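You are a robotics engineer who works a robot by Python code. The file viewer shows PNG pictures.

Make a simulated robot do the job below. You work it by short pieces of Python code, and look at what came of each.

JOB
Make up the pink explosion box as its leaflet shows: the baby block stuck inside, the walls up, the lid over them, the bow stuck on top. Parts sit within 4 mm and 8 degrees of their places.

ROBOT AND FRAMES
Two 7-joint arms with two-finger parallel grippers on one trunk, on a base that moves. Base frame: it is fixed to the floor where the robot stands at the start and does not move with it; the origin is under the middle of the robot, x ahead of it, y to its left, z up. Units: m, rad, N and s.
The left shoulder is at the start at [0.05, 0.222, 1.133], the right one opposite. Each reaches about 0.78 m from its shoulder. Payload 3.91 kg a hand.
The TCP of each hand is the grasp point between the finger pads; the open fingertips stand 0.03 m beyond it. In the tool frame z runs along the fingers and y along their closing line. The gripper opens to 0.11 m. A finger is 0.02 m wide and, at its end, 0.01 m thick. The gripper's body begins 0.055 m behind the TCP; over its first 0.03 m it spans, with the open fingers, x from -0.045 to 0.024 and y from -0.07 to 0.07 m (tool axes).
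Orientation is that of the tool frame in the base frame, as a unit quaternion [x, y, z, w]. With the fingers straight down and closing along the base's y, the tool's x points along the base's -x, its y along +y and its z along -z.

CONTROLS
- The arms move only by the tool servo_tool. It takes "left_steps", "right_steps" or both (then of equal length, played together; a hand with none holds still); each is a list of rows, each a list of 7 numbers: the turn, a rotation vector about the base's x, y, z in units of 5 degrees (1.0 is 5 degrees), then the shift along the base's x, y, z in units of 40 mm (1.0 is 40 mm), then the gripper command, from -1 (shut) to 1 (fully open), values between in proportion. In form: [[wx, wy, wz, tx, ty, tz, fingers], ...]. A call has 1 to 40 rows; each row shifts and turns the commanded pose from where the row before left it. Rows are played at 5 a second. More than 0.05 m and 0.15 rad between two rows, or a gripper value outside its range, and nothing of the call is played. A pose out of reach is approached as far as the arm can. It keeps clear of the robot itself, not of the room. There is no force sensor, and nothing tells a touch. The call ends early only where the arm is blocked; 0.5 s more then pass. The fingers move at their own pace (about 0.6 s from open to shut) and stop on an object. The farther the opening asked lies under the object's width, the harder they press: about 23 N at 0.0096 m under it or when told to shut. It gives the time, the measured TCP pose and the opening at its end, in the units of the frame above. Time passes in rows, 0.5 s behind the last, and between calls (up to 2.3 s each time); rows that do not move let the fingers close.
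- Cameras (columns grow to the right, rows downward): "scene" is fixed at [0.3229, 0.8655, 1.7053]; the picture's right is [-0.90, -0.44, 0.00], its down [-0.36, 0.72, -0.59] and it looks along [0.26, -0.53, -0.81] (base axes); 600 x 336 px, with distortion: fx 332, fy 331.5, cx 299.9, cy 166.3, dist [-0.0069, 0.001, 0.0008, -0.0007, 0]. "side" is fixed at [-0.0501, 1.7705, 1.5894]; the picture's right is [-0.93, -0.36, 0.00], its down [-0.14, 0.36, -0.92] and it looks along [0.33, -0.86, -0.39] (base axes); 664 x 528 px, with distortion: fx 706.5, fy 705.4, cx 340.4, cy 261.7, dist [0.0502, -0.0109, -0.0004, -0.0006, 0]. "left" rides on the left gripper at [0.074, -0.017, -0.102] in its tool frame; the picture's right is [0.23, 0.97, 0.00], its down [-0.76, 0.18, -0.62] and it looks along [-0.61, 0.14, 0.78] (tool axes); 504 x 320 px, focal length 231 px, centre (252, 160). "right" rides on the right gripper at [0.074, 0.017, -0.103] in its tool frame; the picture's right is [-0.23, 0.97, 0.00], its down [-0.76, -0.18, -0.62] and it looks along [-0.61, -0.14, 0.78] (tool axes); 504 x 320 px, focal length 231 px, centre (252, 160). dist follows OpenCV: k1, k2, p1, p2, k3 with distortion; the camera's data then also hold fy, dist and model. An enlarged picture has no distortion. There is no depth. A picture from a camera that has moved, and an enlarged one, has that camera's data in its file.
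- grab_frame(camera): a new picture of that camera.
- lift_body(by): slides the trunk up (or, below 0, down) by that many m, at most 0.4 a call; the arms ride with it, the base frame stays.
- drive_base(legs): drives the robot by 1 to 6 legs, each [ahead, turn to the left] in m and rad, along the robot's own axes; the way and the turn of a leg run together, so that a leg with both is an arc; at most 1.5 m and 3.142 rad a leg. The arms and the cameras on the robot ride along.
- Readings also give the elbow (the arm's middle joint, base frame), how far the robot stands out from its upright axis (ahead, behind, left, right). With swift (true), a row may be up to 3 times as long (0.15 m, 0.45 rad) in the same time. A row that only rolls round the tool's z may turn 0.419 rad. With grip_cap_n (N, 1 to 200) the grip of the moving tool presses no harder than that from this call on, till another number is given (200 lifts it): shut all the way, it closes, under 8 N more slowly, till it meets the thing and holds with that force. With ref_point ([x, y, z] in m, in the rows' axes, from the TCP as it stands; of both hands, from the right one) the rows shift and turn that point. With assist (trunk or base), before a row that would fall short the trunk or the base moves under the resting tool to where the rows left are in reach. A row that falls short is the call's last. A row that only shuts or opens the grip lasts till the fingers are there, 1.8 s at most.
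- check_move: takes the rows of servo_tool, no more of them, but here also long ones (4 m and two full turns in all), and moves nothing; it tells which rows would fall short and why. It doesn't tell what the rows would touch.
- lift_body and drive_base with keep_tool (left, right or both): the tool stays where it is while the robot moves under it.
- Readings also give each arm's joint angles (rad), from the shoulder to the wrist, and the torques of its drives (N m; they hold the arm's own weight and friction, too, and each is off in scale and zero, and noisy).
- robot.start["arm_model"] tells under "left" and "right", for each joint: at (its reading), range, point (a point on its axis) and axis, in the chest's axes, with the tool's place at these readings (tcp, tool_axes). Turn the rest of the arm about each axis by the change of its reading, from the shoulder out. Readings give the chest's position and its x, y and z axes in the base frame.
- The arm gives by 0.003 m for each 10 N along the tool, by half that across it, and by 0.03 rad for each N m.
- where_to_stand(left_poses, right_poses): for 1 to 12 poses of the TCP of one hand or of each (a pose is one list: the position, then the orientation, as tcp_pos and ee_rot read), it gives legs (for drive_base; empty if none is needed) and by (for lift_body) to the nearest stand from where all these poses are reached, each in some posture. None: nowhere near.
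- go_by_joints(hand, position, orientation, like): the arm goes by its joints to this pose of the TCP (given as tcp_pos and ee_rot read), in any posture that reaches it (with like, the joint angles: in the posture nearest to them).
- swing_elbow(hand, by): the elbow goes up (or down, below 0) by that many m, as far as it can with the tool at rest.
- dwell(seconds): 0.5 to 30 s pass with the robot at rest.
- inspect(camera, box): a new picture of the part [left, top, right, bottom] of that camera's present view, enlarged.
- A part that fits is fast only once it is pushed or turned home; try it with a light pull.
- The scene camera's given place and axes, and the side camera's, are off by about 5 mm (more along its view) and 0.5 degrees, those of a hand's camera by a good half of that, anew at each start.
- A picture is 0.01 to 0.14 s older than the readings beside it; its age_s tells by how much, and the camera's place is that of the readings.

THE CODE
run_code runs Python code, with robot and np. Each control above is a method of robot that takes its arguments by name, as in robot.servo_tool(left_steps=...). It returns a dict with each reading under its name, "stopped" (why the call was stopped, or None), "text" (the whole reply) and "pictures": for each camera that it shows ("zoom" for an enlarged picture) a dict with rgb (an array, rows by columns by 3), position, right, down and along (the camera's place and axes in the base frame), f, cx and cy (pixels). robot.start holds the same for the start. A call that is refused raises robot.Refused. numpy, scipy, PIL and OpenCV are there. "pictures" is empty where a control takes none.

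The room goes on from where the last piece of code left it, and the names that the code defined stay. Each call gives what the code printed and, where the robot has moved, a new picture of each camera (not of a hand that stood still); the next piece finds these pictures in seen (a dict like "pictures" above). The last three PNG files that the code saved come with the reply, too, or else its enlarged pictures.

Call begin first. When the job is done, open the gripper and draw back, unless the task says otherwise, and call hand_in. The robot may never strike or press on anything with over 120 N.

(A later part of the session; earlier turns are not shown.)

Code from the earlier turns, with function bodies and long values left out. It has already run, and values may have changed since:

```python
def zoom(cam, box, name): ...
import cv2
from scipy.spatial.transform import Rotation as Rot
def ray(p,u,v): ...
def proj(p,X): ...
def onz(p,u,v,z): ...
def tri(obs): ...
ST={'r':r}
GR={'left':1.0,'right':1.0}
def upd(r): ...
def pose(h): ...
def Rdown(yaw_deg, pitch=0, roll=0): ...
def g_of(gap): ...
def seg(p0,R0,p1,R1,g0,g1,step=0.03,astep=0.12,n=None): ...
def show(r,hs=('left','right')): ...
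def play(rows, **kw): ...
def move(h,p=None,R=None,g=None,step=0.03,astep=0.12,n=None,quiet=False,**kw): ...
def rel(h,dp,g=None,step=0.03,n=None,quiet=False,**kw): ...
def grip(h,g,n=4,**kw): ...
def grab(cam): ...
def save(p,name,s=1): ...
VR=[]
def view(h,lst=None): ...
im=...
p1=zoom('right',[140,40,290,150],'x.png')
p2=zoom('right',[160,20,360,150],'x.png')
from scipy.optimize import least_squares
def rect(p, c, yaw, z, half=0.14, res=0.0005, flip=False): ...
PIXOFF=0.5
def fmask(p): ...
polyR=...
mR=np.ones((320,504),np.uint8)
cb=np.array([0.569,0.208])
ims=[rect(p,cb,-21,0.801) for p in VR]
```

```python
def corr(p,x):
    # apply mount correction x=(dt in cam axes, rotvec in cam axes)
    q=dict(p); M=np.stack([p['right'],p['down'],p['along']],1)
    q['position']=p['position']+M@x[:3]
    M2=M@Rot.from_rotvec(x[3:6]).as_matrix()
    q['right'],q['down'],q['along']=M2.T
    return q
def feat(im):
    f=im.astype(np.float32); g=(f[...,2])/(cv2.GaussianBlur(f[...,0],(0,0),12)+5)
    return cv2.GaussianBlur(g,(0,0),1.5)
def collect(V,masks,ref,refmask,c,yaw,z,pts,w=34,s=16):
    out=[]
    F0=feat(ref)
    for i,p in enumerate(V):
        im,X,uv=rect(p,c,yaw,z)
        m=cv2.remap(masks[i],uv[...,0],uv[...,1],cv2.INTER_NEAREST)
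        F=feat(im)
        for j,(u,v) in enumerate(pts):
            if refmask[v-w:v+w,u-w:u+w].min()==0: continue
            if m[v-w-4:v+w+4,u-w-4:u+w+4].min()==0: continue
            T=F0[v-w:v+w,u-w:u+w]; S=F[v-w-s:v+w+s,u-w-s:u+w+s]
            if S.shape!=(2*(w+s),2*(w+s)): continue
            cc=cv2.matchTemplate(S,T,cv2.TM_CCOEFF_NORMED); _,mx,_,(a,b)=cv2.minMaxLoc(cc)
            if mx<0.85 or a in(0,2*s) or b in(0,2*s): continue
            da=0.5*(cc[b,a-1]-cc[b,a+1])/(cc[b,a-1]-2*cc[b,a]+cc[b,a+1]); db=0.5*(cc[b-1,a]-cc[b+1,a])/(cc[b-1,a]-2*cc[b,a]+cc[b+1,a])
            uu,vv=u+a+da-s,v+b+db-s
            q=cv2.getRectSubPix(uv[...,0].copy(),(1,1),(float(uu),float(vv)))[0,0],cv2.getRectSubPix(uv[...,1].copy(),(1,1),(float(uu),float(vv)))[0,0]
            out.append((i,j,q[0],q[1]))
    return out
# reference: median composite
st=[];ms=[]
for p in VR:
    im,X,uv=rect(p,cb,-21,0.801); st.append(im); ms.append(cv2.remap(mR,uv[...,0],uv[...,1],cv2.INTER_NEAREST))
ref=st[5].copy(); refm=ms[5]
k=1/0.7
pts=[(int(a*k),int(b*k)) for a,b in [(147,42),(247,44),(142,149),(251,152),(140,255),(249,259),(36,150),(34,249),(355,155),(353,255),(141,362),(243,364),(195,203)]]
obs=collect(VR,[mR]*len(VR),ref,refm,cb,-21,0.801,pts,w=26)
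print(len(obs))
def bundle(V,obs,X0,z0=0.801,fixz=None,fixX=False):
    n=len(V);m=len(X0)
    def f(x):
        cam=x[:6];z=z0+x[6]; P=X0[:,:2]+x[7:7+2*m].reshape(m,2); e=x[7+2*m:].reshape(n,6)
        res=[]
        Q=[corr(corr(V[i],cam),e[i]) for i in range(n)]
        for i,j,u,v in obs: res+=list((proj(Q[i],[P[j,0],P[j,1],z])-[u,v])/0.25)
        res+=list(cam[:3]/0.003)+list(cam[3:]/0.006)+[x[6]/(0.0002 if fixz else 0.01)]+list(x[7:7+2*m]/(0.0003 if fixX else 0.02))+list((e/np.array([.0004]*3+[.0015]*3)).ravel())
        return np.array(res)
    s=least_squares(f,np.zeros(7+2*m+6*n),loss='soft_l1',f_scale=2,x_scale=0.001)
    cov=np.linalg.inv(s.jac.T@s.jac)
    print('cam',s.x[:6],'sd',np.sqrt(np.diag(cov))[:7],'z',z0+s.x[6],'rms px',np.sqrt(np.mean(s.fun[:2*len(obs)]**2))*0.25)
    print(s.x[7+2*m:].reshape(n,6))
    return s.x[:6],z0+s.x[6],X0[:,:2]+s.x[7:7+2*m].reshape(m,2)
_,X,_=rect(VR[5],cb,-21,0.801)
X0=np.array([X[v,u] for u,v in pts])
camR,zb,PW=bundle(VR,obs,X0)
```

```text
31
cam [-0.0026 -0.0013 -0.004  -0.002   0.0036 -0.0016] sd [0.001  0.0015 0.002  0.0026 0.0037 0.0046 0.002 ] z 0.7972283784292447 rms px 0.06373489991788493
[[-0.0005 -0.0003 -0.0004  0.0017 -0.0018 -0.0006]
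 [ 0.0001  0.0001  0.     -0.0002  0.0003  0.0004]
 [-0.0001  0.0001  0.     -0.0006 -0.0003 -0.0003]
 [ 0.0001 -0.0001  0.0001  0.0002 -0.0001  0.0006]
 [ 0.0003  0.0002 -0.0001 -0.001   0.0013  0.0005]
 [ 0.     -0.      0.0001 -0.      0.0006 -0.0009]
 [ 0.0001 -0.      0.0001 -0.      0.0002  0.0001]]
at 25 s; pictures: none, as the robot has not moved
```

```python
move('right',[0.50,0.04,0.95],Rdown(-21),g=-1)
move('right',[0.50,0.03,0.85],Rdown(-21))
move('right',[0.50,0.03,0.838],Rdown(-21))
z0=pose('right')[0][2]
for i in range(10):
    r=rel('right',[0,0,-0.0015],quiet=True)
    z=pose('right')[0][2]; print(i,round(z0-0.0015*(i+1),4),pose('right')[0],r['right_joint torques'],r['stopped'])
    if z-(z0-0.0015*(i+1))>0.0018: break
pt=view('right')
rel('right',[0,0,0.02])
```

```text
right [0.5022 0.0398 0.9521] z [ 0.0074  0.0068 -0.9999] y [0.3562 0.9344 0.009 ] gap 0.0001 q [ 1.83  0.7  -1.87  1.85 -1.42  1.38 -1.89]
right [0.4986 0.0305 0.85  ] z [-0.009  -0.0044 -0.9999] y [ 0.358   0.9337 -0.0074] gap 0.0001 q [ 1.62  0.67 -1.97  1.78 -1.61  1.21 -1.88]
right [0.501  0.0288 0.8398] z [ 0.0043  0.0012 -1.    ] y [0.3558 0.9345 0.0027] gap 0.0001 q [ 1.59  0.68 -1.96  1.78 -1.64  1.19 -1.89]
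0 0.8383 [0.5008 0.0292 0.837 ] [13.06, -0.13, 6.46, 0.09, -0.12, -0.09, 0.13] None
1 0.8368 [0.5005 0.0299 0.8359] [13.1, -0.07, 6.51, -0.63, -0.1, -0.15, 0.1] None
2 0.8353 [0.5005 0.0298 0.8342] [13.07, -0.23, 6.41, -0.49, -0.07, -0.1, 0.09] None
3 0.8338 [0.5001 0.0287 0.8334] [13.22, -0.3, 6.48, -0.55, -0.05, -0.08, 0.09] None
4 0.8323 [0.5008 0.0308 0.8314] [13.18, -0.18, 6.32, -0.33, -0.08, -0.15, 0.05] None
5 0.8308 [0.5004 0.028  0.8297] [12.51, 0.85, 6.05, -0.63, -0.17, -0.15, 0.06] None
6 0.8293 [0.5004 0.028  0.8297] [10.62, -0.18, 4.86, -0.77, -0.21, -0.41, -0.01] None
7 0.8278 [0.5005 0.028  0.8297] [9.6, -0.65, 4.19, -0.94, -0.33, -0.56, 0.02] None
right [0.4998 0.0292 0.8458] z [ 0.0043  0.0012 -1.    ] y [0.3558 0.9345 0.0027] gap 0.0001 q [ 1.6   0.68 -1.95  1.78 -1.63  1.21 -1.89]
at 34 s; pictures: scene, right, side
```

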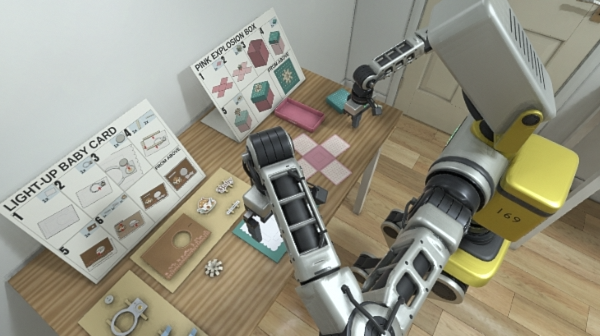

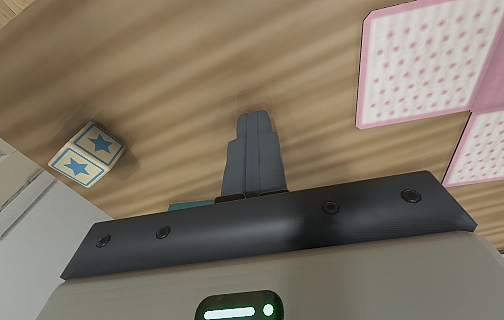

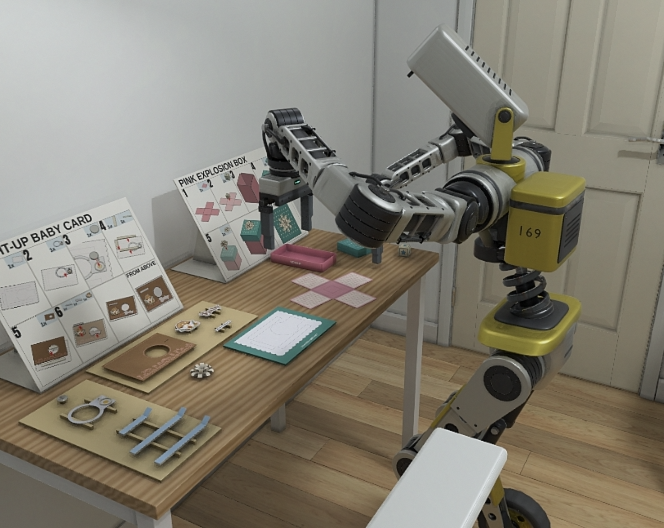

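```python
def meas(h):
    r=ST['r']; return np.array(r[h+'_tcp_pos'],float), Rot.from_quat(r[h+'_ee_rot'])
EST={h:list(meas(h))+[1,1] for h in('left','right')}
LAST={h:meas(h) for h in('left','right')}
def pose(h): return EST[h][0].copy(),EST[h][1]
def play(rows,free=True,**kw):
    n=max(len(v) for v in rows.values())
    for h in rows:
        while len(rows[h])<n: rows[h].append([0]*6+[rows[h][-1][6]])
    for i in range(0,n,40):
        a={h+'_steps':[[float(x) for x in q] for q in v[i:i+40]] for h,v in rows.items()}
        r=upd(robot.servo_tool(**a,**kw))
        short=False
        for h,v in rows.items():
            GR[h]=v[i:i+40][-1][6]; E=EST[h]
            for q in v[i:i+40]:
                E[0]=E[0]+np.array(q[3:6])*0.04; E[1]=Rot.from_rotvec(np.array(q[:3])*np.radians(5))*E[1]
            pm,Rm=meas(h); dp=pm-E[0]; dr=(Rm*E[1].inv()).as_rotvec()
            if r['stopped'] or (free and (np.linalg.norm(dp)>0.006 or np.linalg.norm(dr)>0.035)):
                print('!! off',h,dp,dr,r['stopped'],'|',r['text'][:300] if not r['stopped'] else ''); EST[h]=[pm,Rm,1,1]; short=True
            elif free:
                if np.linalg.norm(pm-LAST[h][0])>0.0005: E[2]+=1; E[0]=E[0]+dp*max(1/E[2],0.12)
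                if (Rm*LAST[h][1].inv()).magnitude()>0.003: E[3]+=1; E[1]=Rot.from_rotvec(dr*max(1/E[3],0.12))*E[1]
            LAST[h]=(pm,Rm)
        if short: break
    return r
def show(r,hs=('left','right')):
    for h in hs:
        p,R=pose(h); pm,Rm=meas(h)
        print(h,p,'d(mm)',np.round((pm-p)*1000,1),'dr(mrad)',np.round((Rm*R.inv()).as_rotvec()*1000),'gap',r[h+'_finger_gap'],'q',np.round(r[h+'_joint angles'],2),'tq',r[h+'_joint torques'])
CAM={'left':np.zeros(6),'right':np.zeros(6)}
def fixcam(h,p,raw=False,w=0.0):
    pm,Rm=meas(h); pe,Re=pose(h)
    q=dict(p); D=Re*Rm.inv()
    MT=MOUNT[h]
    q['position']=pe+Re.apply(MT[0]); q['right'],q['down'],q['along']=(Re.as_matrix()@MT[1]).T
    q['tp'],q['tR']=pe,Re
    return q if raw else corr(q,CAM[h])
def mount(V):
    t=np.mean([p['tR'].inv().apply(p['position']-p['tp']) for p in V],0)
    M=Rot.from_matrix([p['tR'].as_matrix().T@np.stack([p['right'],p['down'],p['along']],1) for p in V]).mean().as_matrix()
    return t,M
MOUNT={'right':mount(VR)}
pl0=[]
for rr in (robot.start,):
    q=dict(rr['pictures']['left']); q['tp']=np.array(rr['left_tcp_pos']); q['tR']=Rot.from_quat(rr['left_ee_rot']); pl0.append(q)
q=grab('left'); q['tp'],q['tR']=meas('left'); pl0.append(q)
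MOUNT['left']=mount(pl0)
print(MOUNT)
def view(h,lst=None,raw=False):
    p=fixcam(h,grab(h),raw)
    if lst is not None: lst.append(p)
    return p
def zv(h,box,name=None):
    p=robot.inspect(camera=h,box=[int(b) for b in box])['pictures']['zoom']
    if h in('left','right'): p=fixcam(h,p)
    if name: save(p,name)
    return p
move('right',[0.50,0.05,0.93],Rdown(-21))
for d in ([0,0.02,0],[0,0.02,0],[0.01,0.02,0]): rel('right',d)
for a in (-15,-25,-18,-30): move('right',None,Rdown(a))
VR2=[]
for p_,R_ in [([0.52,0.20,0.92],Rdown(-21)),([0.54,0.17,0.90],Rdown(10)),([0.55,0.15,0.93],Rdown(35)),([0.50,0.20,0.98],Rdown(-21,-12)),([0.55,0.24,0.93],Rdown(-55)),([0.58,0.25,0.90],Rdown(-85)),([0.54,0.21,0.87],Rdown(-21,15)),([0.53,0.21,0.86],Rdown(-21,-5)),([0.54,0.20,0.9],Rdown(-21,0,20)),([0.54,0.21,0.9],Rdown(-21,0,-15))]:
    move('right',p_,R_); view('right',VR2,raw=True)
```

```text
{'right': (array([ 0.0736,  0.0166, -0.1012]), array([[-0.2271, -0.7619, -0.6066],
       [ 0.9739, -0.1774, -0.1418],
       [ 0.0004, -0.6229,  0.7823]])), 'left': (array([ 0.0729, -0.0163, -0.1038]), array([[ 0.2269, -0.7613, -0.6074],
       [ 0.9739,  0.178 ,  0.1407],
       [ 0.001 , -0.6235,  0.7818]]))}
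right [0.5003 0.05   0.9299] d(mm) [ 0.3 -0.1 -0.2] dr(mrad) [-1.  0. -3.] gap 0.0001 q [ 1.74  0.67 -1.84  1.84 -1.48  1.38 -1.84] tq [13.1, -0.57, 6.87, -1.25, 0.08, -0.02, -0.02]
right [0.5005 0.07   0.9306] d(mm) [0.5 0.  1.4] dr(mrad) [-1.  2. -3.] gap 0.0001 q [ 1.76  0.61 -1.86  1.84 -1.46  1.36 -1.79] tq [13.25, -0.7, 6.4, -1.14, -0.12, -0.18, 0.12]
right [0.5006 0.0896 0.9303] d(mm) [ 0.1 -1.  -0.9] dr(mrad) [-3.  3. -3.] gap 0.0001 q [ 1.75  0.56 -1.85  1.84 -1.47  1.36 -1.74] tq [14.11, 0.64, 7.34, -0.75, -0.02, -0.07, 0.1]
right [0.5106 0.1099 0.93  ] d(mm) [-0.1  1.3 -0.9] dr(mrad) [-3.  3. -3.] gap 0.0001 q [ 1.74  0.48 -1.83  1.78 -1.46  1.36 -1.72] tq [13.79, 1.18, 6.87, -0.75, -0.15, -0.16, 0.04]
right [0.5105 0.1097 0.9302] d(mm) [-0.2 -1.3  0.6] dr(mrad) [-1.  1.  2.] gap 0.0001 q [ 1.74  0.49 -1.83  1.78 -1.46  1.37 -1.84] tq [13.41, 1.19, 7.22, -1.36, -0.1, -0.01, 0.05]
right [0.5105 0.1097 0.9302] d(mm) [ 0.2 -1.4  0.6] dr(mrad) [ 2. -5. -1.] gap 0.0001 q [ 1.74  0.49 -1.83  1.78 -1.47  1.36 -1.66] tq [14.56, 1.25, 6.81, -0.88, -0.08, -0.12, 0.05]
right [0.5105 0.1095 0.9303] d(mm) [-0.4 -1.4  0.7] dr(mrad) [ 0. -0. -1.] gap 0.0001 q [ 1.73  0.49 -1.82  1.78 -1.47  1.37 -1.78] tq [13.54, 1.12, 7.12, -1.02, -0.11, -0.14, 0.01]
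right [0.5104 0.1095 0.9302] d(mm) [-0.5  0.3 -0.5] dr(mrad) [-2.  0. -0.] gap 0.0001 q [ 1.74  0.48 -1.84  1.78 -1.46  1.35 -1.57] tq [14.27, 0.52, 7.01, -1.55, -0.04, -0.03, 0.1]
right [0.5198 0.2003 0.9199] d(mm) [-1.8  2.4 -1. ] dr(mrad) [-4. -3. -1.] gap 0.0001 q [ 1.69  0.21 -1.81  1.64 -1.47  1.36 -1.59] tq [13.99, 1.94, 6.84, -0.74, -0.14, -0.13, 0.08]
right [0.5398 0.17   0.8999] d(mm) [-1.3  0.  -1. ] dr(mrad) [ 2. -2. -0.] gap 0.0001 q [ 1.65  0.26 -1.83  1.58 -1.49  1.33 -2.24] tq [14.76, 0.74, 7.17, -0.72, -0.1, -0.1, 0.06]
right [0.5497 0.1499 0.9298] d(mm) [-1.9 -0.9 -1.7] dr(mrad) [4. 5. 0.] gap 0.0001 q [ 1.68  0.31 -1.78  1.56 -1.45  1.4  -2.75] tq [15.64, 1.19, 7.14, -0.89, -0.15, -0.13, 0.08]
right [0.5    0.2003 0.9801] d(mm) [0.4 1.9 0.7] dr(mrad) [-1.  2.  1.] gap 0.0001 q [ 1.78  0.23 -1.74  1.56 -1.16  1.48 -1.72] tq [14.48, 1.84, 7.04, -1.75, 0.29, -0.01, 0.05]
right [0.5501 0.2401 0.9299] d(mm) [ 0.7  0.5 -0.6] dr(mrad) [ 1.  2. -3.] gap 0.0001 q [ 1.76  0.03 -1.87  1.4  -1.32  1.32 -1.09] tq [15.3, 2.51, 6.63, -1.42, -0.09, -0.14, 0.05]
right [0.58   0.25   0.9002] d(mm) [0.1 0.1 1.4] dr(mrad) [ 2.  0. -3.] gap 0.0001 q [ 1.69 -0.08 -1.94  1.19 -1.3   1.27 -0.67] tq [15.81, 0.96, 6.17, -1.82, 0.05, 0.03, 0.09]
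right [0.5401 0.2098 0.8698] d(mm) [ 0.5 -1.7 -1.1] dr(mrad) [ 5. -0.  0.] gap 0.0001 q [ 1.76  0.07 -2.08  1.66 -1.7   1.1  -1.36] tq [14.13, 1.92, 6.11, -1.67, -0.18, -0.09, 0.01]
right [0.53   0.21   0.8601] d(mm) [-0.1 -0.3  0.9] dr(mrad) [ 6.  4. -2.] gap 0.0001 q [ 1.64  0.11 -1.96  1.45 -1.35  1.21 -1.73] tq [14.38, 0.95, 6.66, -1.46, 0.16, 0.01, 0.05]
right [0.54   0.2    0.9002] d(mm) [-0.2 -0.1  1.5] dr(mrad) [ 1.  1. -3.] gap 0.0001 q [ 1.66  0.38 -1.88  1.71 -1.47  0.94 -1.7 ] tq [14.34, 0.14, 7.34, -0.8, 0.05, -0.34, 0.13]
right [0.54   0.21   0.9002] d(mm) [ 0.2 -0.2  1.1] dr(mrad) [ 1.  2. -3.] gap 0.0001 q [ 1.73 -0.06 -1.98  1.3  -1.32  1.47 -1.7 ] tq [14.51, 1.3, 5.13, -2.16, 0.02, 0.27, 0.0]
at 55 s; pictures: scene, right, side
```

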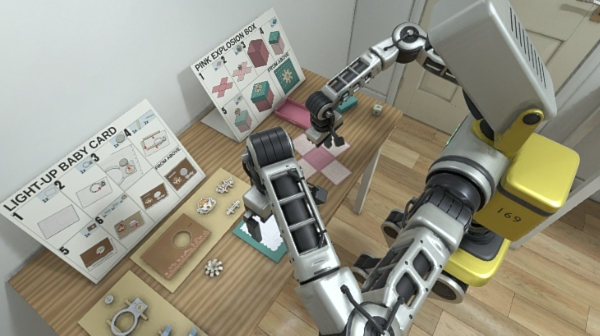

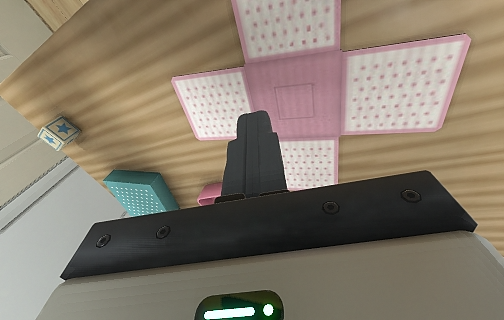

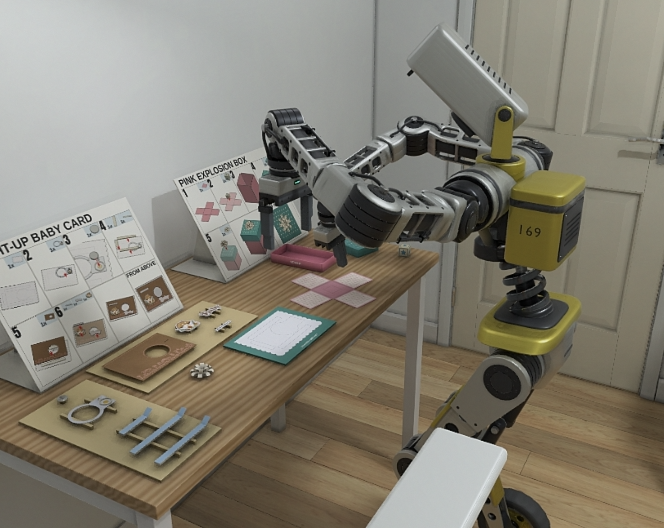

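```python
print(np.array([p['tR'].inv().apply(p['position']-p['tp']) for p in VR]))
polyRc=np.array([[0,320],[50,270],[80,218],[212,198],[230,115],[240,105],[272,105],[290,185],[430,165],[480,220],[504,225],[504,320]])
mRc=np.ones((320,504),np.uint8); cv2.fillPoly(mRc,[polyRc],0); mRc[:3]=0; mRc[:,:3]=0; mRc[:,-3:]=0
# composite reference
def composite(V,m,c,yaw,z):
    acc=[];
    for p in V:
        im,X,uv=rect(p,c,yaw,z); mm=cv2.remap(m,uv[...,0],uv[...,1],cv2.INTER_NEAREST)
        f=im.astype(float); f[mm==0]=np.nan; acc.append(f)
    import warnings
    with warnings.catch_warnings():
        warnings.simplefilter('ignore'); M=np.nanmedian(np.array(acc),0)
    return np.nan_to_num(M).astype(np.uint8),(~np.isnan(M[...,0])).astype(np.uint8),X
ref,refm,X=composite(VR2,mRc,cb,-21,0.801)
X0=np.array([X[v,u] for u,v in pts])
obs=collect(VR2,[mRc]*len(VR2),ref,refm,cb,-21,0.801,pts,w=26); print(len(obs))
camR,zb,PW=bundle(VR2,obs,X0,z0=0.8012,fixz=True)
CAM['right']=camR
VR2c=[corr(p,camR) for p in VR2]
ref,refm,X=composite(VR2c,mRc,cb,-21,0.8012); save(ref,'a.png',1.7)
```

```text
[[ 0.0729  0.0165 -0.102 ]
 [ 0.0744  0.0171 -0.1005]
 [ 0.0736  0.0166 -0.1011]
 [ 0.0732  0.0148 -0.1008]
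 [ 0.0744  0.0167 -0.1012]
 [ 0.0732  0.0175 -0.1015]
 [ 0.0738  0.0169 -0.101 ]]
55
cam [-0.0011  0.0002 -0.0086 -0.0013 -0.0003  0.0028] sd [0.0008 0.0005 0.0013 0.0017 0.0029 0.0033 0.0002] z 0.8011768310390234 rms px 0.09669345154393458
[[-0.0001 -0.0008 -0.0003  0.002  -0.001  -0.0001]
 [ 0.0001 -0.0003  0.0001  0.0009  0.0005  0.0002]
 [-0.     -0.0001  0.      0.0009 -0.0006  0.0007]
 [ 0.0004  0.0001  0.0002 -0.0007  0.0017 -0.0017]
 [-0.      0.      0.     -0.0004 -0.0004 -0.0002]
 [-0.0003 -0.0003 -0.      0.001  -0.0007 -0.0015]
 [-0.0002 -0.      0.0018 -0.0012 -0.0002  0.0018]
 [ 0.      0.0008  0.0001 -0.0017  0.0004 -0.0005]
 [ 0.0002  0.0007 -0.0007 -0.0012  0.0005 -0.0003]
 [-0.0001  0.     -0.0005  0.0005 -0.0002  0.0017]]
at 55 s; pictures: a.png
```

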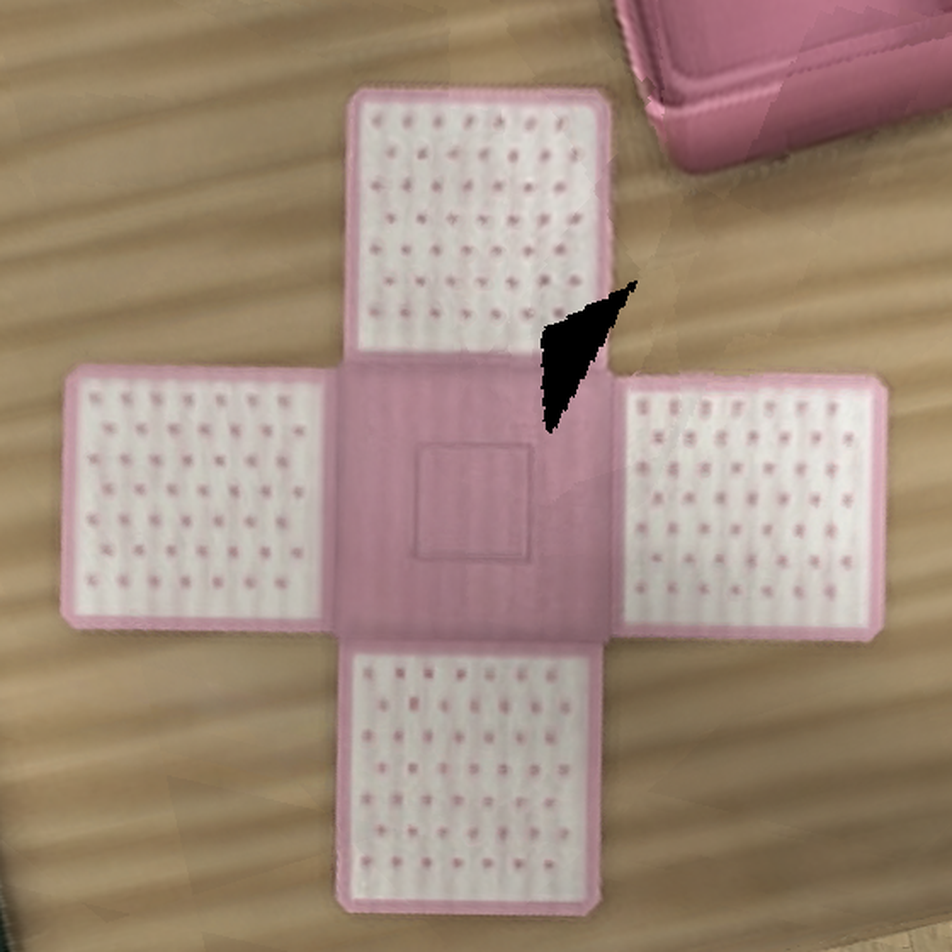

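```python
def toolcam(h,p):
    # camera in tool frame
    q=dict(p); Ri=p['tR'].inv()
    q['position']=Ri.apply(p['position']-p['tp'])
    for k_ in('right','down','along'): q[k_]=Ri.apply(p[k_])
    return q
def draw(p,pts,name,lines=(),s=1.5,col=(255,0,0)):
    im=cv2.resize(p['rgb'],None,fx=s,fy=s,interpolation=cv2.INTER_CUBIC)
    for X in pts:
        u,v=proj(p,X)*s-0.5; cv2.circle(im,(int(round(u*16)),int(round(v*16))),32,col,1,cv2.LINE_AA,4)
    for A,B in lines:
        a=proj(p,A)*s-0.5;b=proj(p,B)*s-0.5
        cv2.line(im,tuple(int(round(x*16)) for x in a),tuple(int(round(x*16)) for x in b),col,1,cv2.LINE_AA,4)
    if name: save(im,name)
    return im
move('right',[0.50,0.10,0.95],Rdown(-21))
def fpts(gap): return [[sx*0.01,sy*(gap/2+t),z] for sx in(1,) for sy in(1,-1) for t in(0,0.01) for z in (0.03,0.0)]
pc_=toolcam('right',zv('right',[195,90,315,200])); draw(pc_,fpts(0),'a.png')
grip('right',1)
po1=toolcam('right',zv('right',[100,110,220,220])); draw(po1,fpts(0.11),'b.png')
po2=toolcam('right',zv('right',[320,70,440,180])); draw(po2,fpts(0.11),'c.png')
```

```text
right [0.5001 0.1002 0.95  ] d(mm) [ 0.4  1.1 -0. ] dr(mrad) [ 3. -4. -1.] gap 0.0001 q [ 1.86  0.52 -1.92  1.84 -1.38  1.31 -1.74] tq [13.61, -0.37, 7.17, -1.81, 0.06, 0.08, 0.13]
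right gap 0.1099
at 58 s; pictures: scene, right, side, a.png, b.png, c.png
```

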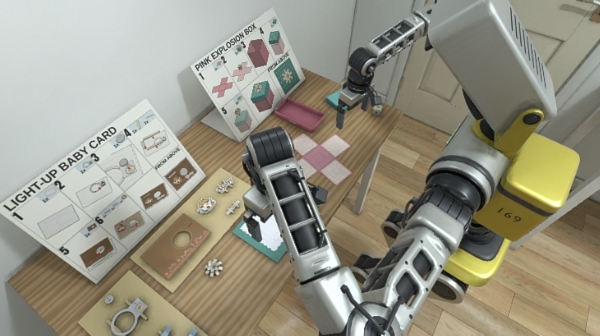

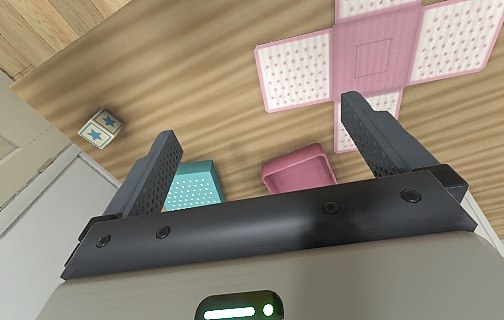

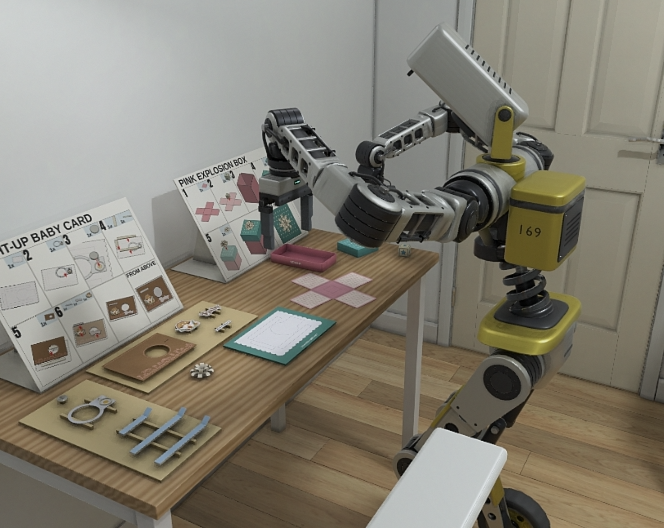

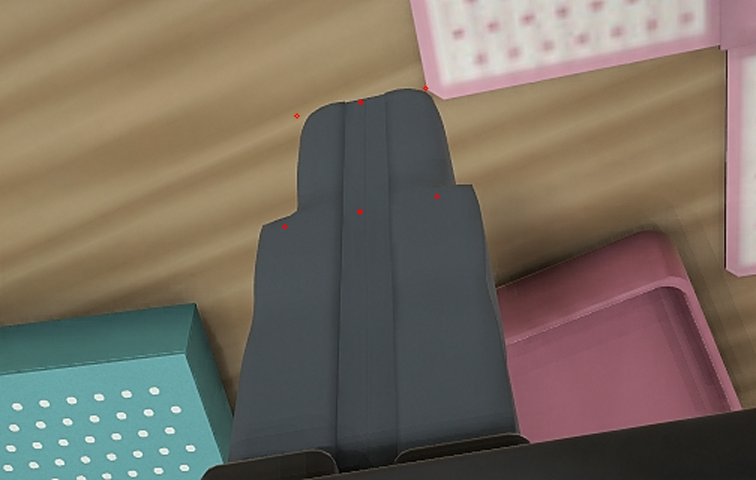

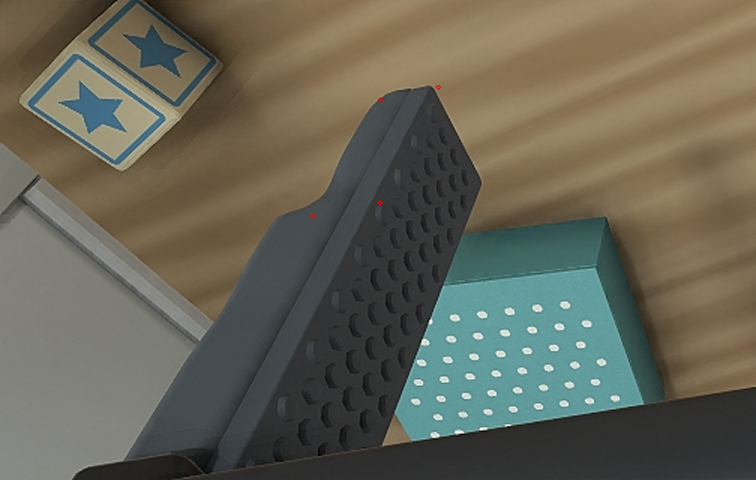

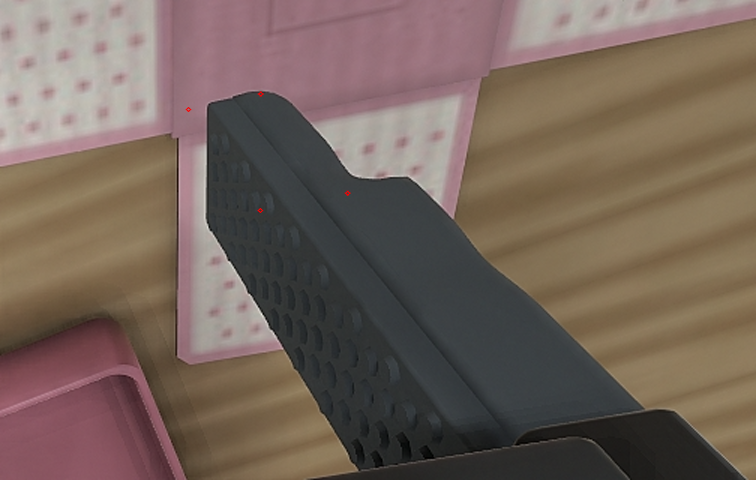

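```python
def corr(p,x):
    q=dict(p); M=np.stack([p['right'],p['down'],p['along']],1)
    q['position']=p['position']+M@x[:3]
    M2=M@Rot.from_rotvec(x[3:6]).as_matrix()
    q['right'],q['down'],q['along']=M2.T
    if len(x)>6: q['f']=p['f']*(1+x[6])
    return q
def rawtool(h,p):
    q=dict(p); q['position']=MOUNT[h][0]; q['right'],q['down'],q['along']=MOUNT[h][1].T; return q
def bundle(V,obs,X0,z0,fobs,fixX=False,fs=0.015):
    n=len(V);m=len(X0)
    def f(x):
        cam=x[:7]; ft=x[7:9]; P=X0[:,:2]+x[9:9+2*m].reshape(m,2); e=x[9+2*m:].reshape(n,6)
        res=[]
        Q=[]
        for i in range(n):
            q=corr(V[i],cam); D=Rot.from_rotvec(e[i,3:]); w=V[i]['tp']+V[i]['tR'].apply([0,0,-0.15])
            q['position']=w+D.apply(q['position']-w)+e[i,:3]
            for k_ in('right','down','along'): q[k_]=D.apply(q[k_])
            Q.append(q)
        for i,j,u,v in obs: res+=list((proj(Q[i],[P[j,0],P[j,1],z0])-[u,v])/0.15)
        for p,y,u,v in fobs: res+=list((proj(corr(p,cam),[0.01+ft[0],y,0.03+ft[1]])-[u,v])/1.5)
        res+=list(cam[:3]/0.004)+list(cam[3:6]/0.006)+[cam[6]/fs]+list(ft/0.0007)+list(x[9:9+2*m]/(0.0003 if fixX else 0.02))+list((e/np.array([.0006]*3+[.002]*3)).ravel())
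        return np.array(res)
    s=least_squares(f,np.zeros(9+2*m+6*n),loss='soft_l1',f_scale=2,x_scale=0.001)
    cov=np.linalg.inv(s.jac.T@s.jac)
    print('cam',s.x[:7],'ft',s.x[7:9],'\nsd',np.sqrt(np.diag(cov))[:7],'rms px',np.sqrt(np.mean(s.fun[:2*len(obs)]**2))*0.15,'finger',s.fun[2*len(obs):2*len(obs)+2*len(fobs)]*1.5,'cost',s.cost)
    print(s.x[9+2*m:].reshape(n,6))
    return s.x[:7],X0[:,:2]+s.x[9:9+2*m].reshape(m,2)
fobsR=[(rawtool('right',pc_),0,364/1.5,98/1.5),(rawtool('right',po1),-0.055,431/1.5,86/1.5),(rawtool('right',po2),0.055,208/1.5,104/1.5)]
camR,PW=bundle(VR2,obs,X0,0.8012,fobsR)
camR0,PW0=bundle(VR2,obs,X0,0.8012,fobsR,fs=1e-5)
print(PW-PW0)
```

```text
cam [-0.0021 -0.0003 -0.0051 -0.0023  0.0027  0.0015  0.004 ] ft [ 0.0003 -0.0005] 
sd [0.0004 0.0004 0.001  0.0014 0.0024 0.0024 0.0037] rms px 0.05381153135269972 finger [ 0.354   0.4902  0.1102 -0.2932 -2.1085 -0.0202] cost 31.651614848742657
[[-0.0009  0.0008 -0.0004 -0.0003  0.0012 -0.0012]
 [-0.0006  0.0002 -0.0002  0.0014  0.0012  0.0004]
 [-0.0005 -0.     -0.0005 -0.0005  0.0023 -0.001 ]
 [ 0.0011  0.0005 -0.0008 -0.0002 -0.0012  0.0036]
 [ 0.0002  0.      0.0001 -0.0007  0.0002 -0.0007]
 [ 0.0002  0.0001  0.0001  0.0006  0.001   0.002 ]
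 [ 0.0002 -0.0008 -0.0008  0.0009 -0.0032 -0.0015]
 [ 0.0008 -0.0004  0.0014 -0.0006 -0.0015  0.0012]
 [-0.0001 -0.0006  0.0018 -0.0004  0.0001  0.0005]
 [-0.0003  0.0002  0.0006  0.0024 -0.0004 -0.0023]]
cam [-0.0021 -0.0002 -0.0047 -0.0023  0.0024  0.0015  0.    ] ft [ 0.0003 -0.0006] 
sd [0.0004 0.0004 0.0009 0.0014 0.0023 0.0024 0.    ] rms px 0.055114531233531563 finger [ 0.3032  0.4908  0.2271 -0.302  -2.1805 -0.0443] cost 32.24059971207143
[[-0.0009  0.0008 -0.0004 -0.0003  0.0012 -0.0011]
 [-0.0006  0.0002 -0.0002  0.0012  0.0012  0.0001]
 [-0.0004 -0.     -0.0005 -0.0007  0.0023 -0.0015]
 [ 0.0012  0.0004 -0.001  -0.0003 -0.0012  0.0036]
 [ 0.0003  0.      0.0001 -0.0006  0.0001 -0.0003]
 [ 0.0002  0.0001  0.0001  0.0006  0.0008  0.0024]
 [ 0.0002 -0.0008 -0.0007  0.0009 -0.0032 -0.0015]
 [ 0.0007 -0.0004  0.0015 -0.0004 -0.0015  0.0013]
 [-0.0001 -0.0005  0.0018 -0.0005  0.0002  0.0003]
 [-0.0003  0.0002  0.0007  0.0024 -0.0004 -0.0021]]
[[-0.0003 -0.0001]
 [ 0.      0.    ]
 [-0.0001 -0.0001]
 [ 0.      0.    ]
 [ 0.     -0.0001]
 [ 0.0001  0.    ]
 [-0.0001 -0.0002]
 [-0.     -0.0002]
 [ 0.0001  0.0002]
 [ 0.0001  0.0001]
 [ 0.0001 -0.0001]
 [ 0.      0.    ]
 [ 0.      0.    ]]
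at 58 s; pictures: none, as the robot has not moved
```

```python
CAM['right']=camR0
VR2c=[corr(p,camR0) for p in VR2]
ref,refm,X=composite(VR2c,mRc,cb,-21,0.8012)
X0=np.array([X[v,u] for u,v in pts])
move('right',[0.42,-0.07,0.95],Rdown(-10))
grip('left',-1)
for d in ([0,-0.03,-0.03],[0,-0.03,-0.03],[0,-0.03,-0.03]): rel('left',d,quiet=True)
move('left',[0.53,0.35,0.98],Rdown(-21))
VL=[]
for p_,R_ in [([0.52,0.24,0.92],Rdown(-21)),([0.53,0.19,0.90],Rdown(10)),([0.55,0.24,0.93],Rdown(-45)),([0.50,0.22,0.98],Rdown(-21,-12)),([0.55,0.26,0.93],Rdown(-70)),([0.58,0.27,0.90],Rdown(-95)),([0.54,0.24,0.87],Rdown(-21,15)),([0.53,0.23,0.86],Rdown(-21,-5)),([0.54,0.23,0.9],Rdown(-21,0,15)),([0.54,0.24,0.9],Rdown(-21,0,-20))]:
    move('left',p_,R_); view('left',VL,raw=True)
move('left',[0.54,0.36,0.95],Rdown(-21))
lc=rawtool('left',zv('left',[190,90,310,200])); draw(lc,fpts(0),'a.png')
grip('left',1)
lo1=rawtool('left',zv('left',[70,70,190,180])); draw(lo1,fpts(0.11),'b.png')
lo2=rawtool('left',zv('left',[290,110,410,220])); draw(lo2,fpts(0.11),'c.png')
```

```text
right [ 0.42   -0.0699  0.9499] d(mm) [-0.4  0.7 -0.4] dr(mrad) [ 0. -0.  0.] gap 0.1099 q [ 1.96  1.16 -2.    2.09 -1.48  1.43 -2.29] tq [9.84, -3.32, 6.55, -1.16, -0.01, 0.03, 0.07]
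left gap 0.0
left [0.5298 0.3497 0.9801] d(mm) [-1.1 -1.4  0.4] dr(mrad) [ 2. -0.  1.] gap 0.0 q [-0.87  2.53  0.85  2.01  2.01 -1.13  0.95] tq [11.62, 0.92, 4.86, -1.56, 0.09, 0.04, -0.1]
!! off left [0.0045 0.0673 0.0351] [ 0.002  -0.0004  0.0023] None | t: 66.5
left_tcp_pos: [0.5245, 0.3073, 0.9551]
left_ee_rot: [0.181, 0.983, 0.001, 0.0]
left_finger_gap: 0.0
left_joint angles: [-1.162, 2.562, 1.129, 1.953, 1.819, -1.262, 1.117]
left_joint torques: [12.51, -0.12, 5.4, -0.73, 0.12, 0.03, -0.08]
left_elbow: [0.4782, 0.5782, 1.23]
left hand out of rea
left [0.5245 0.3073 0.9551] d(mm) [0. 0. 0.] dr(mrad) [0. 0. 0.] gap 0.0 q [-1.16  2.56  1.13  1.95  1.82 -1.26  1.12] tq [12.51, -0.12, 5.4, -0.73, 0.12, 0.03, -0.08]
!! off left [-0.0054  0.1176  0.0551] [ 0.0022 -0.0018 -0.5387] None | t: 66.8
left_tcp_pos: [0.5246, 0.3076, 0.9551]
left_ee_rot: [0.181, 0.983, 0.001, 0.001]
left_finger_gap: 0.0
left_joint angles: [-1.161, 2.562, 1.127, 1.953, 1.819, -1.26, 1.115]
left_joint torques: [12.42, -0.08, 5.59, -0.79, 0.2, 0.02, -0.09]
left_elbow: [0.4775, 0.5794, 1.2295]
left hand out of 
left [0.5246 0.3076 0.9551] d(mm) [0. 0. 0.] dr(mrad) [0. 0. 0.] gap 0.0 q [-1.16  2.56  1.13  1.95  1.82 -1.26  1.12] tq [12.42, -0.08, 5.59, -0.79, 0.2, 0.02, -0.09]
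!! off left [-0.0251  0.0668  0.0251] [-0.0105 -0.0044  0.4133] None | t: 67.3
left_tcp_pos: [0.5249, 0.3068, 0.9551]
left_ee_rot: [0.185, 0.983, -0.004, 0.004]
left_finger_gap: 0.0
left_joint angles: [-1.161, 2.559, 1.127, 1.957, 1.815, -1.251, 1.108]
left_joint torques: [11.92, 0.32, 5.91, -0.85, 0.06, 0.03, -0.08]
left_elbow: [0.4799, 0.58, 1.231]
left hand out of r
left [0.5249 0.3068 0.9551] d(mm) [0. 0. 0.] dr(mrad) [0. 0. 0.] gap 0.0 q [-1.16  2.56  1.13  1.96  1.82 -1.25  1.11] tq [11.92, 0.32, 5.91, -0.85, 0.06, 0.03, -0.08]
!! off left [ 0.0235  0.0858 -0.0247] [-0.0877 -0.1951 -0.0043] None | t: 67.6
left_tcp_pos: [0.5235, 0.3058, 0.9553]
left_ee_rot: [0.185, 0.983, -0.006, 0.001]
left_finger_gap: 0.0
left_joint angles: [-1.162, 2.557, 1.131, 1.955, 1.82, -1.251, 1.103]
left_joint torques: [11.7, -0.02, 6.1, -1.11, 0.22, 0.01, -0.09]
left_elbow: [0.4795, 0.5836, 1.2276]
left hand out of 
left [0.5235 0.3058 0.9553] d(mm) [0. 0. 0.] dr(mrad) [0. 0. 0.] gap 0.0 q [-1.16  2.56  1.13  1.96  1.82 -1.25  1.1 ] tq [11.7, -0.02, 6.1, -1.11, 0.22, 0.01, -0.09]
!! off left [-0.0253  0.0459  0.0253] [-0.0084  0.0059  0.8293] None | t: 68.2
left_tcp_pos: [0.5247, 0.3059, 0.9553]
left_ee_rot: [0.195, 0.981, -0.005, 0.0]
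left_finger_gap: 0.0
left_joint angles: [-1.166, 2.559, 1.131, 1.95, 1.822, -1.251, 1.079]
left_joint torques: [11.95, -0.29, 5.57, -0.71, 0.15, -0.04, -0.09]
left_elbow: [0.4795, 0.5836, 1.2276]
left hand out of
left [0.5247 0.3059 0.9553] d(mm) [0. 0. 0.] dr(mrad) [0. 0. 0.] gap 0.0 q [-1.17  2.56  1.13  1.95  1.82 -1.25  1.08] tq [11.95, -0.29, 5.57, -0.71, 0.15, -0.04, -0.09]
!! off left [-0.0517  0.0352  0.0543] [-0.0116  0.0095  1.2083] None | t: 68.7
left_tcp_pos: [0.5283, 0.3052, 0.9543]
left_ee_rot: [0.223, 0.975, -0.007, 0.001]
left_finger_gap: 0.0
left_joint angles: [-1.173, 2.557, 1.131, 1.943, 1.819, -1.251, 1.014]
left_joint torques: [11.91, 0.83, 5.64, -1.04, 0.09, 0.03, -0.05]
left_elbow: [0.478, 0.5821, 1.2262]
left hand out of
left [0.5283 0.3052 0.9543] d(mm) [0. 0. 0.] dr(mrad) [0. 0. 0.] gap 0.0 q [-1.17  2.56  1.13  1.94  1.82 -1.25  1.01] tq [11.91, 0.83, 5.64, -1.04, 0.09, 0.03, -0.05]
!! off left [-0.0123  0.0654  0.0823] [ 0.0855  0.2376 -0.0872] None | t: 69.1
left_tcp_pos: [0.5277, 0.3054, 0.9523]
left_ee_rot: [0.224, 0.974, -0.009, 0.003]
left_finger_gap: 0.0
left_joint angles: [-1.175, 2.555, 1.129, 1.944, 1.812, -1.241, 1.016]
left_joint torques: [11.9, 0.02, 5.61, -0.61, 0.06, 0.05, 0.0]
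left_elbow: [0.478, 0.5821, 1.2262]
left hand out of re
left [0.5277 0.3054 0.9523] d(mm) [0. 0. 0.] dr(mrad) [0. 0. 0.] gap 0.0 q [-1.18  2.56  1.13  1.94  1.81 -1.24  1.02] tq [11.9, 0.02, 5.61, -0.61, 0.06, 0.05, 0.0]
!! off left [-0.0011  0.0766  0.0921] [-0.0534 -0.0827 -0.0824] None | t: 69.5
left_tcp_pos: [0.5289, 0.3066, 0.9521]
left_ee_rot: [0.223, 0.975, -0.009, 0.003]
left_finger_gap: 0.0
left_joint angles: [-1.175, 2.553, 1.127, 1.95, 1.808, -1.239, 1.018]
left_joint torques: [11.84, -0.14, 5.6, -0.72, 0.07, 0.05, -0.02]
left_elbow: [0.4799, 0.5831, 1.2283]
left hand out of
left [0.5289 0.3066 0.9521] d(mm) [0. 0. 0.] dr(mrad) [0. 0. 0.] gap 0.0 q [-1.18  2.55  1.13  1.95  1.81 -1.24  1.02] tq [11.84, -0.14, 5.6, -0.72, 0.07, 0.05, -0.02]
!! off left [-0.0113  0.0766  0.0519] [-0.2586  0.0932 -0.0849] None | t: 70.0
left_tcp_pos: [0.5287, 0.3066, 0.9519]
left_ee_rot: [0.223, 0.975, -0.008, 0.007]
left_finger_gap: 0.0
left_joint angles: [-1.173, 2.555, 1.126, 1.953, 1.801, -1.239, 1.025]
left_joint torques: [12.5, 0.5, 5.42, -0.83, 0.07, 0.03, 0.0]
left_elbow: [0.4777, 0.5815, 1.2264]
left hand out of re
left [0.5287 0.3066 0.9519] d(mm) [0. 0. 0.] dr(mrad) [0. 0. 0.] gap 0.0 q [-1.17  2.56  1.13  1.95  1.8  -1.24  1.02] tq [12.5, 0.5, 5.42, -0.83, 0.07, 0.03, 0.0]
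!! off left [-0.0109  0.0628  0.0489] [ 0.2847 -0.1352 -0.0766] None | t: 70.5
left_tcp_pos: [0.5291, 0.3028, 0.9489]
left_ee_rot: [0.221, 0.975, -0.018, 0.002]
left_finger_gap: 0.0
left_joint angles: [-1.162, 2.56, 1.105, 1.943, 1.824, -1.204, 1.012]
left_joint torques: [11.68, 0.01, 5.89, -0.96, 0.07, 0.09, -0.08]
left_elbow: [0.4797, 0.5783, 1.228]
left hand out of 
left [0.5291 0.3028 0.9489] d(mm) [0. 0. 0.] dr(mrad) [0. 0. 0.] gap 0.0 q [-1.16  2.56  1.1   1.94  1.82 -1.2   1.01] tq [11.68, 0.01, 5.89, -0.96, 0.07, 0.09, -0.08]
left [0.5396 0.3613 0.9484] d(mm) [-0.3  1.3 -1.7] dr(mrad) [-3. -3.  0.] gap 0.0 q [-1.07  2.42  0.98  2.    1.82 -1.2   0.98] tq [11.76, 1.65, 5.65, -1.18, 0.11, -0.12, 0.0]
left gap 0.1097
at 73 s; pictures: scene, right, left, side, a.png, b.png, c.png
```

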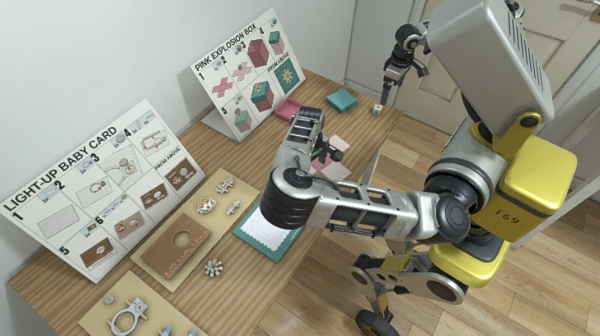

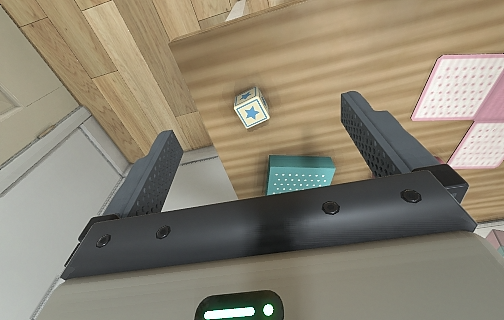

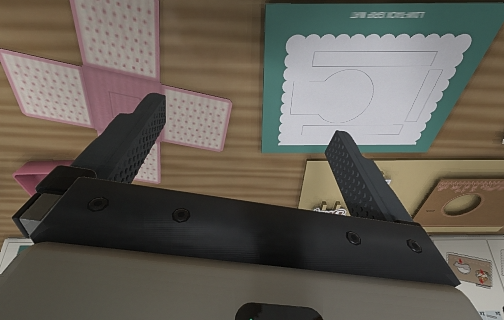

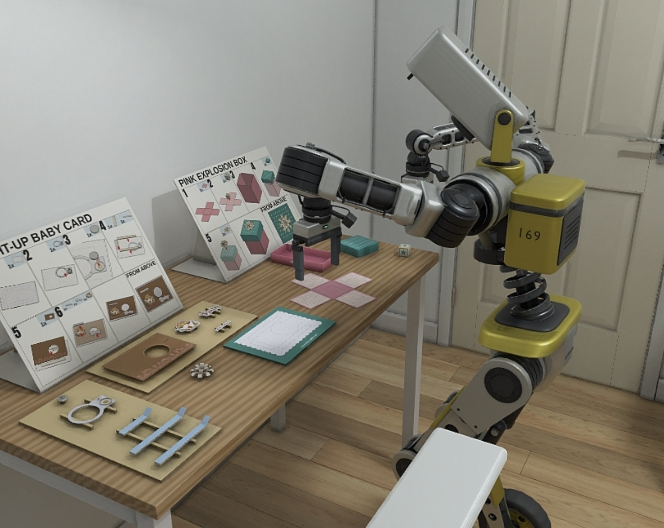

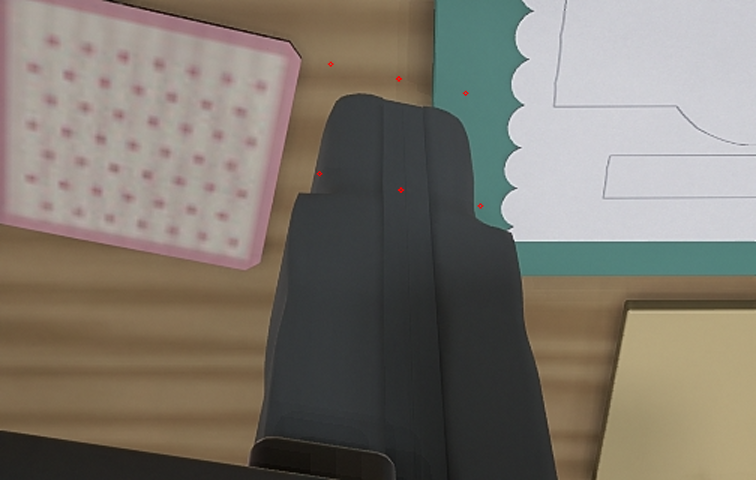

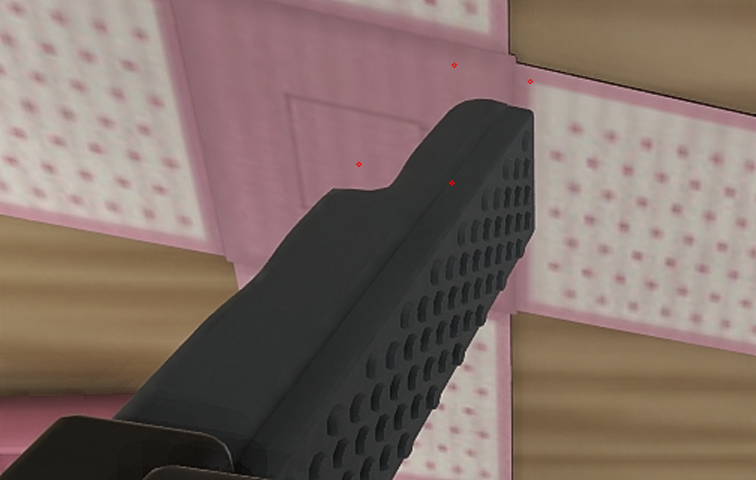

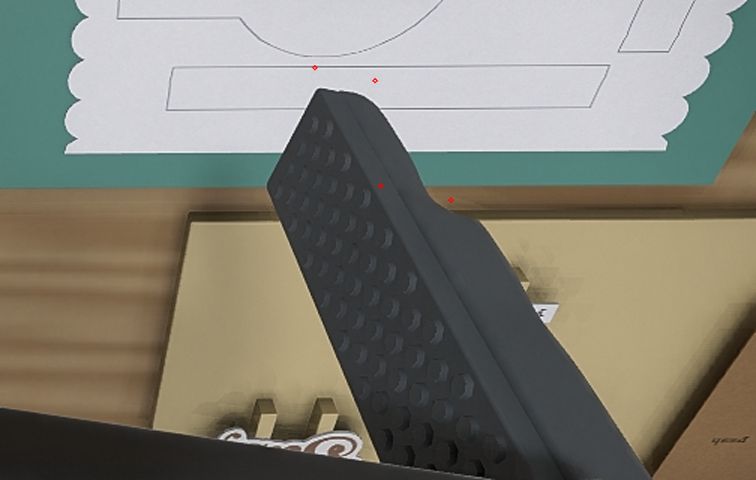

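```python
AM=robot.start['arm_model']
def chest():
    r=ST['r']; return np.array(r['chest position']),np.array(r['chest axes']).T
print(chest(), ST['r']['robot x, y, heading'])
def fk(h,q,ch=None):
    m=AM[h]; R=np.eye(3); t=np.zeros(3); ptsj=[]; axs=[]
    for i in range(7):
        a=np.array(m['axis'][i]); a/=np.linalg.norm(a); p=np.array(m['point'][i])
        ptsj.append(R@p+t); axs.append(R@a)
        Ri=Rot.from_rotvec(a*(q[i]-m['at'][i])).as_matrix()
        t=R@(p-Ri@p)+t; R=R@Ri
    P=R@np.array(m['tcp'])+t; T=R@np.array(m['tool_axes']).T
    c,C=ch if ch is not None else chest()
    return c+C@P, Rot.from_matrix(C@T), c+np.array(ptsj)@C.T, np.array(axs)@C.T
def chest():
    r=ST['r']; return np.array(r['chest position']),np.array(r['chest axes'])
for h in('left','right'):
    P,T,J,A=fk(h,ST['r'][h+'_joint angles']); print(h,P,meas(h)[0],(T*meas(h)[1].inv()).as_rotvec(),J[3],ST['r'][h+'_elbow'])
def ik(h,p,R,q0,w=0.01,ch=None):
    rg=np.array(AM[h]['range'])
    def f(q):
        P,T,_,_=fk(h,q,ch); return np.r_[(P-p)*10,(T*R.inv()).as_rotvec(),w*(q-q0)]
    s=least_squares(f,np.clip(q0,rg[:,0]+.02,rg[:,1]-.02),bounds=(rg[:,0]+0.01,rg[:,1]-0.01))
    return s.x,np.linalg.norm(s.fun[:6])
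for q0 in ([1.7,0.5,1.8,1.7,1.5,1.36,1.6],[1.7,0.5,-1.8,1.7,-1.5,1.36,-1.6],[1.7,0.5,-1.8,1.7,1.5,-1.36,1.6],[1.7,0.5,1.8,1.7,-1.5,-1.36,-1.6]):
    q,e=ik('left',np.array([0.55,0.3,0.95]),Rdown(-21),np.array(q0)); print(q,e,fk('left',q)[2][3])
```

```text
(array([0.1141, 0.2807, 1.1341]), array([[ 0.9761,  0.2175,  0.    ],
       [-0.2175,  0.9761,  0.    ],
       [ 0.    ,  0.    ,  1.    ]])) [0.112, 0.2846, -0.221]
left [0.4646 0.5334 0.9476] [0.5395 0.3623 0.9468] [ 0.0003 -0.0002  0.439 ] [0.2812 0.7336 1.2367] [0.4567, 0.6224, 1.2388]
right [0.5383 0.0922 0.9501] [ 0.4195 -0.0691  0.9494] [-0.002   0.0004  0.4397] [ 0.3957 -0.1556  1.1777] [0.1843, -0.2306, 1.1761]
[ 1.4973 -0.3914  2.5556  0.0449  1.1429  1.9652  2.992 ] 0.9165189957856418 [0.4078 0.4679 1.0971]
[ 1.6842 -0.0107 -1.6962  1.3477 -1.4316  1.4733 -2.3831] 0.00016643755959905003 [0.4083 0.5504 1.1653]
[ 1.6578 -0.008  -1.6625  1.347   1.6765 -1.5003  0.7615] 0.00017983431386991953 [0.4088 0.5513 1.1582]
[ 1.4973 -0.3914  2.5556  0.0449 -1.9984 -1.966  -0.1281] 0.9158585481460428 [0.4078 0.4679 1.0971]
at 73 s; pictures: none, as the robot has not moved
```

```python
def chest():
    r=ST['r']; return np.array(r['chest position']),np.array(r['chest axes']).T
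for h in('left','right'):
    P,T,J,A=fk(h,ST['r'][h+'_joint angles']); print(h,P,meas(h)[0],(T*meas(h)[1].inv()).as_rotvec(),J[3],ST['r'][h+'_elbow'])
for q0 in ([1.7,0.5,-1.8,1.7,-1.5,1.36,-1.6],[1.7,0.5,-1.8,1.7,1.5,-1.36,1.6]):
    for yaw in (-21,-66,-111):
        q,e=ik('left',np.array([0.55,0.3,0.95]),Rdown(yaw),np.array(q0)); print(yaw,q,round(e,4),fk('left',q)[2][3])
```

```text
left [0.5387 0.3607 0.9476] [0.5395 0.3623 0.9468] [ 0.0003 -0.0003  0.0006] [0.4577 0.6198 1.2367] [0.4567, 0.6224, 1.2388]
right [ 0.4181 -0.0701  0.9501] [ 0.4195 -0.0691  0.9494] [-0.0018  0.0008  0.0012] [ 0.1838 -0.2339  1.1777] [0.1843, -0.2306, 1.1761]
-21 [ 1.7477  0.6023 -1.7685  1.8398 -1.4551  1.4398 -2.0737] 0.0001 [0.4914 0.5806 1.1754]
-66 [ 1.7295  0.6052 -1.746   1.8398 -1.4669  1.4555 -2.8572] 0.0002 [0.4918 0.5812 1.1711]
-111 [ 2.4     0.2434 -2.5556  2.1543 -1.63    0.6118 -2.992 ] 0.4237 [0.4287 0.5008 1.3379]
-21 [ 1.7229  0.6059 -1.738   1.8393  1.6706 -1.4609  1.07  ] 0.0001 [0.4919 0.5813 1.1696]
-66 [ 1.7073  0.608  -1.7189  1.8393  1.6607 -1.4742  0.286 ] 0.0002 [0.4922 0.5817 1.166 ]
-111 [ 1.6946  0.6094 -1.7032  1.8393  1.6526 -1.485  -0.4984] 0.0003 [0.4924 0.582  1.163 ]
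at 73 s; pictures: none, as the robot has not moved
```

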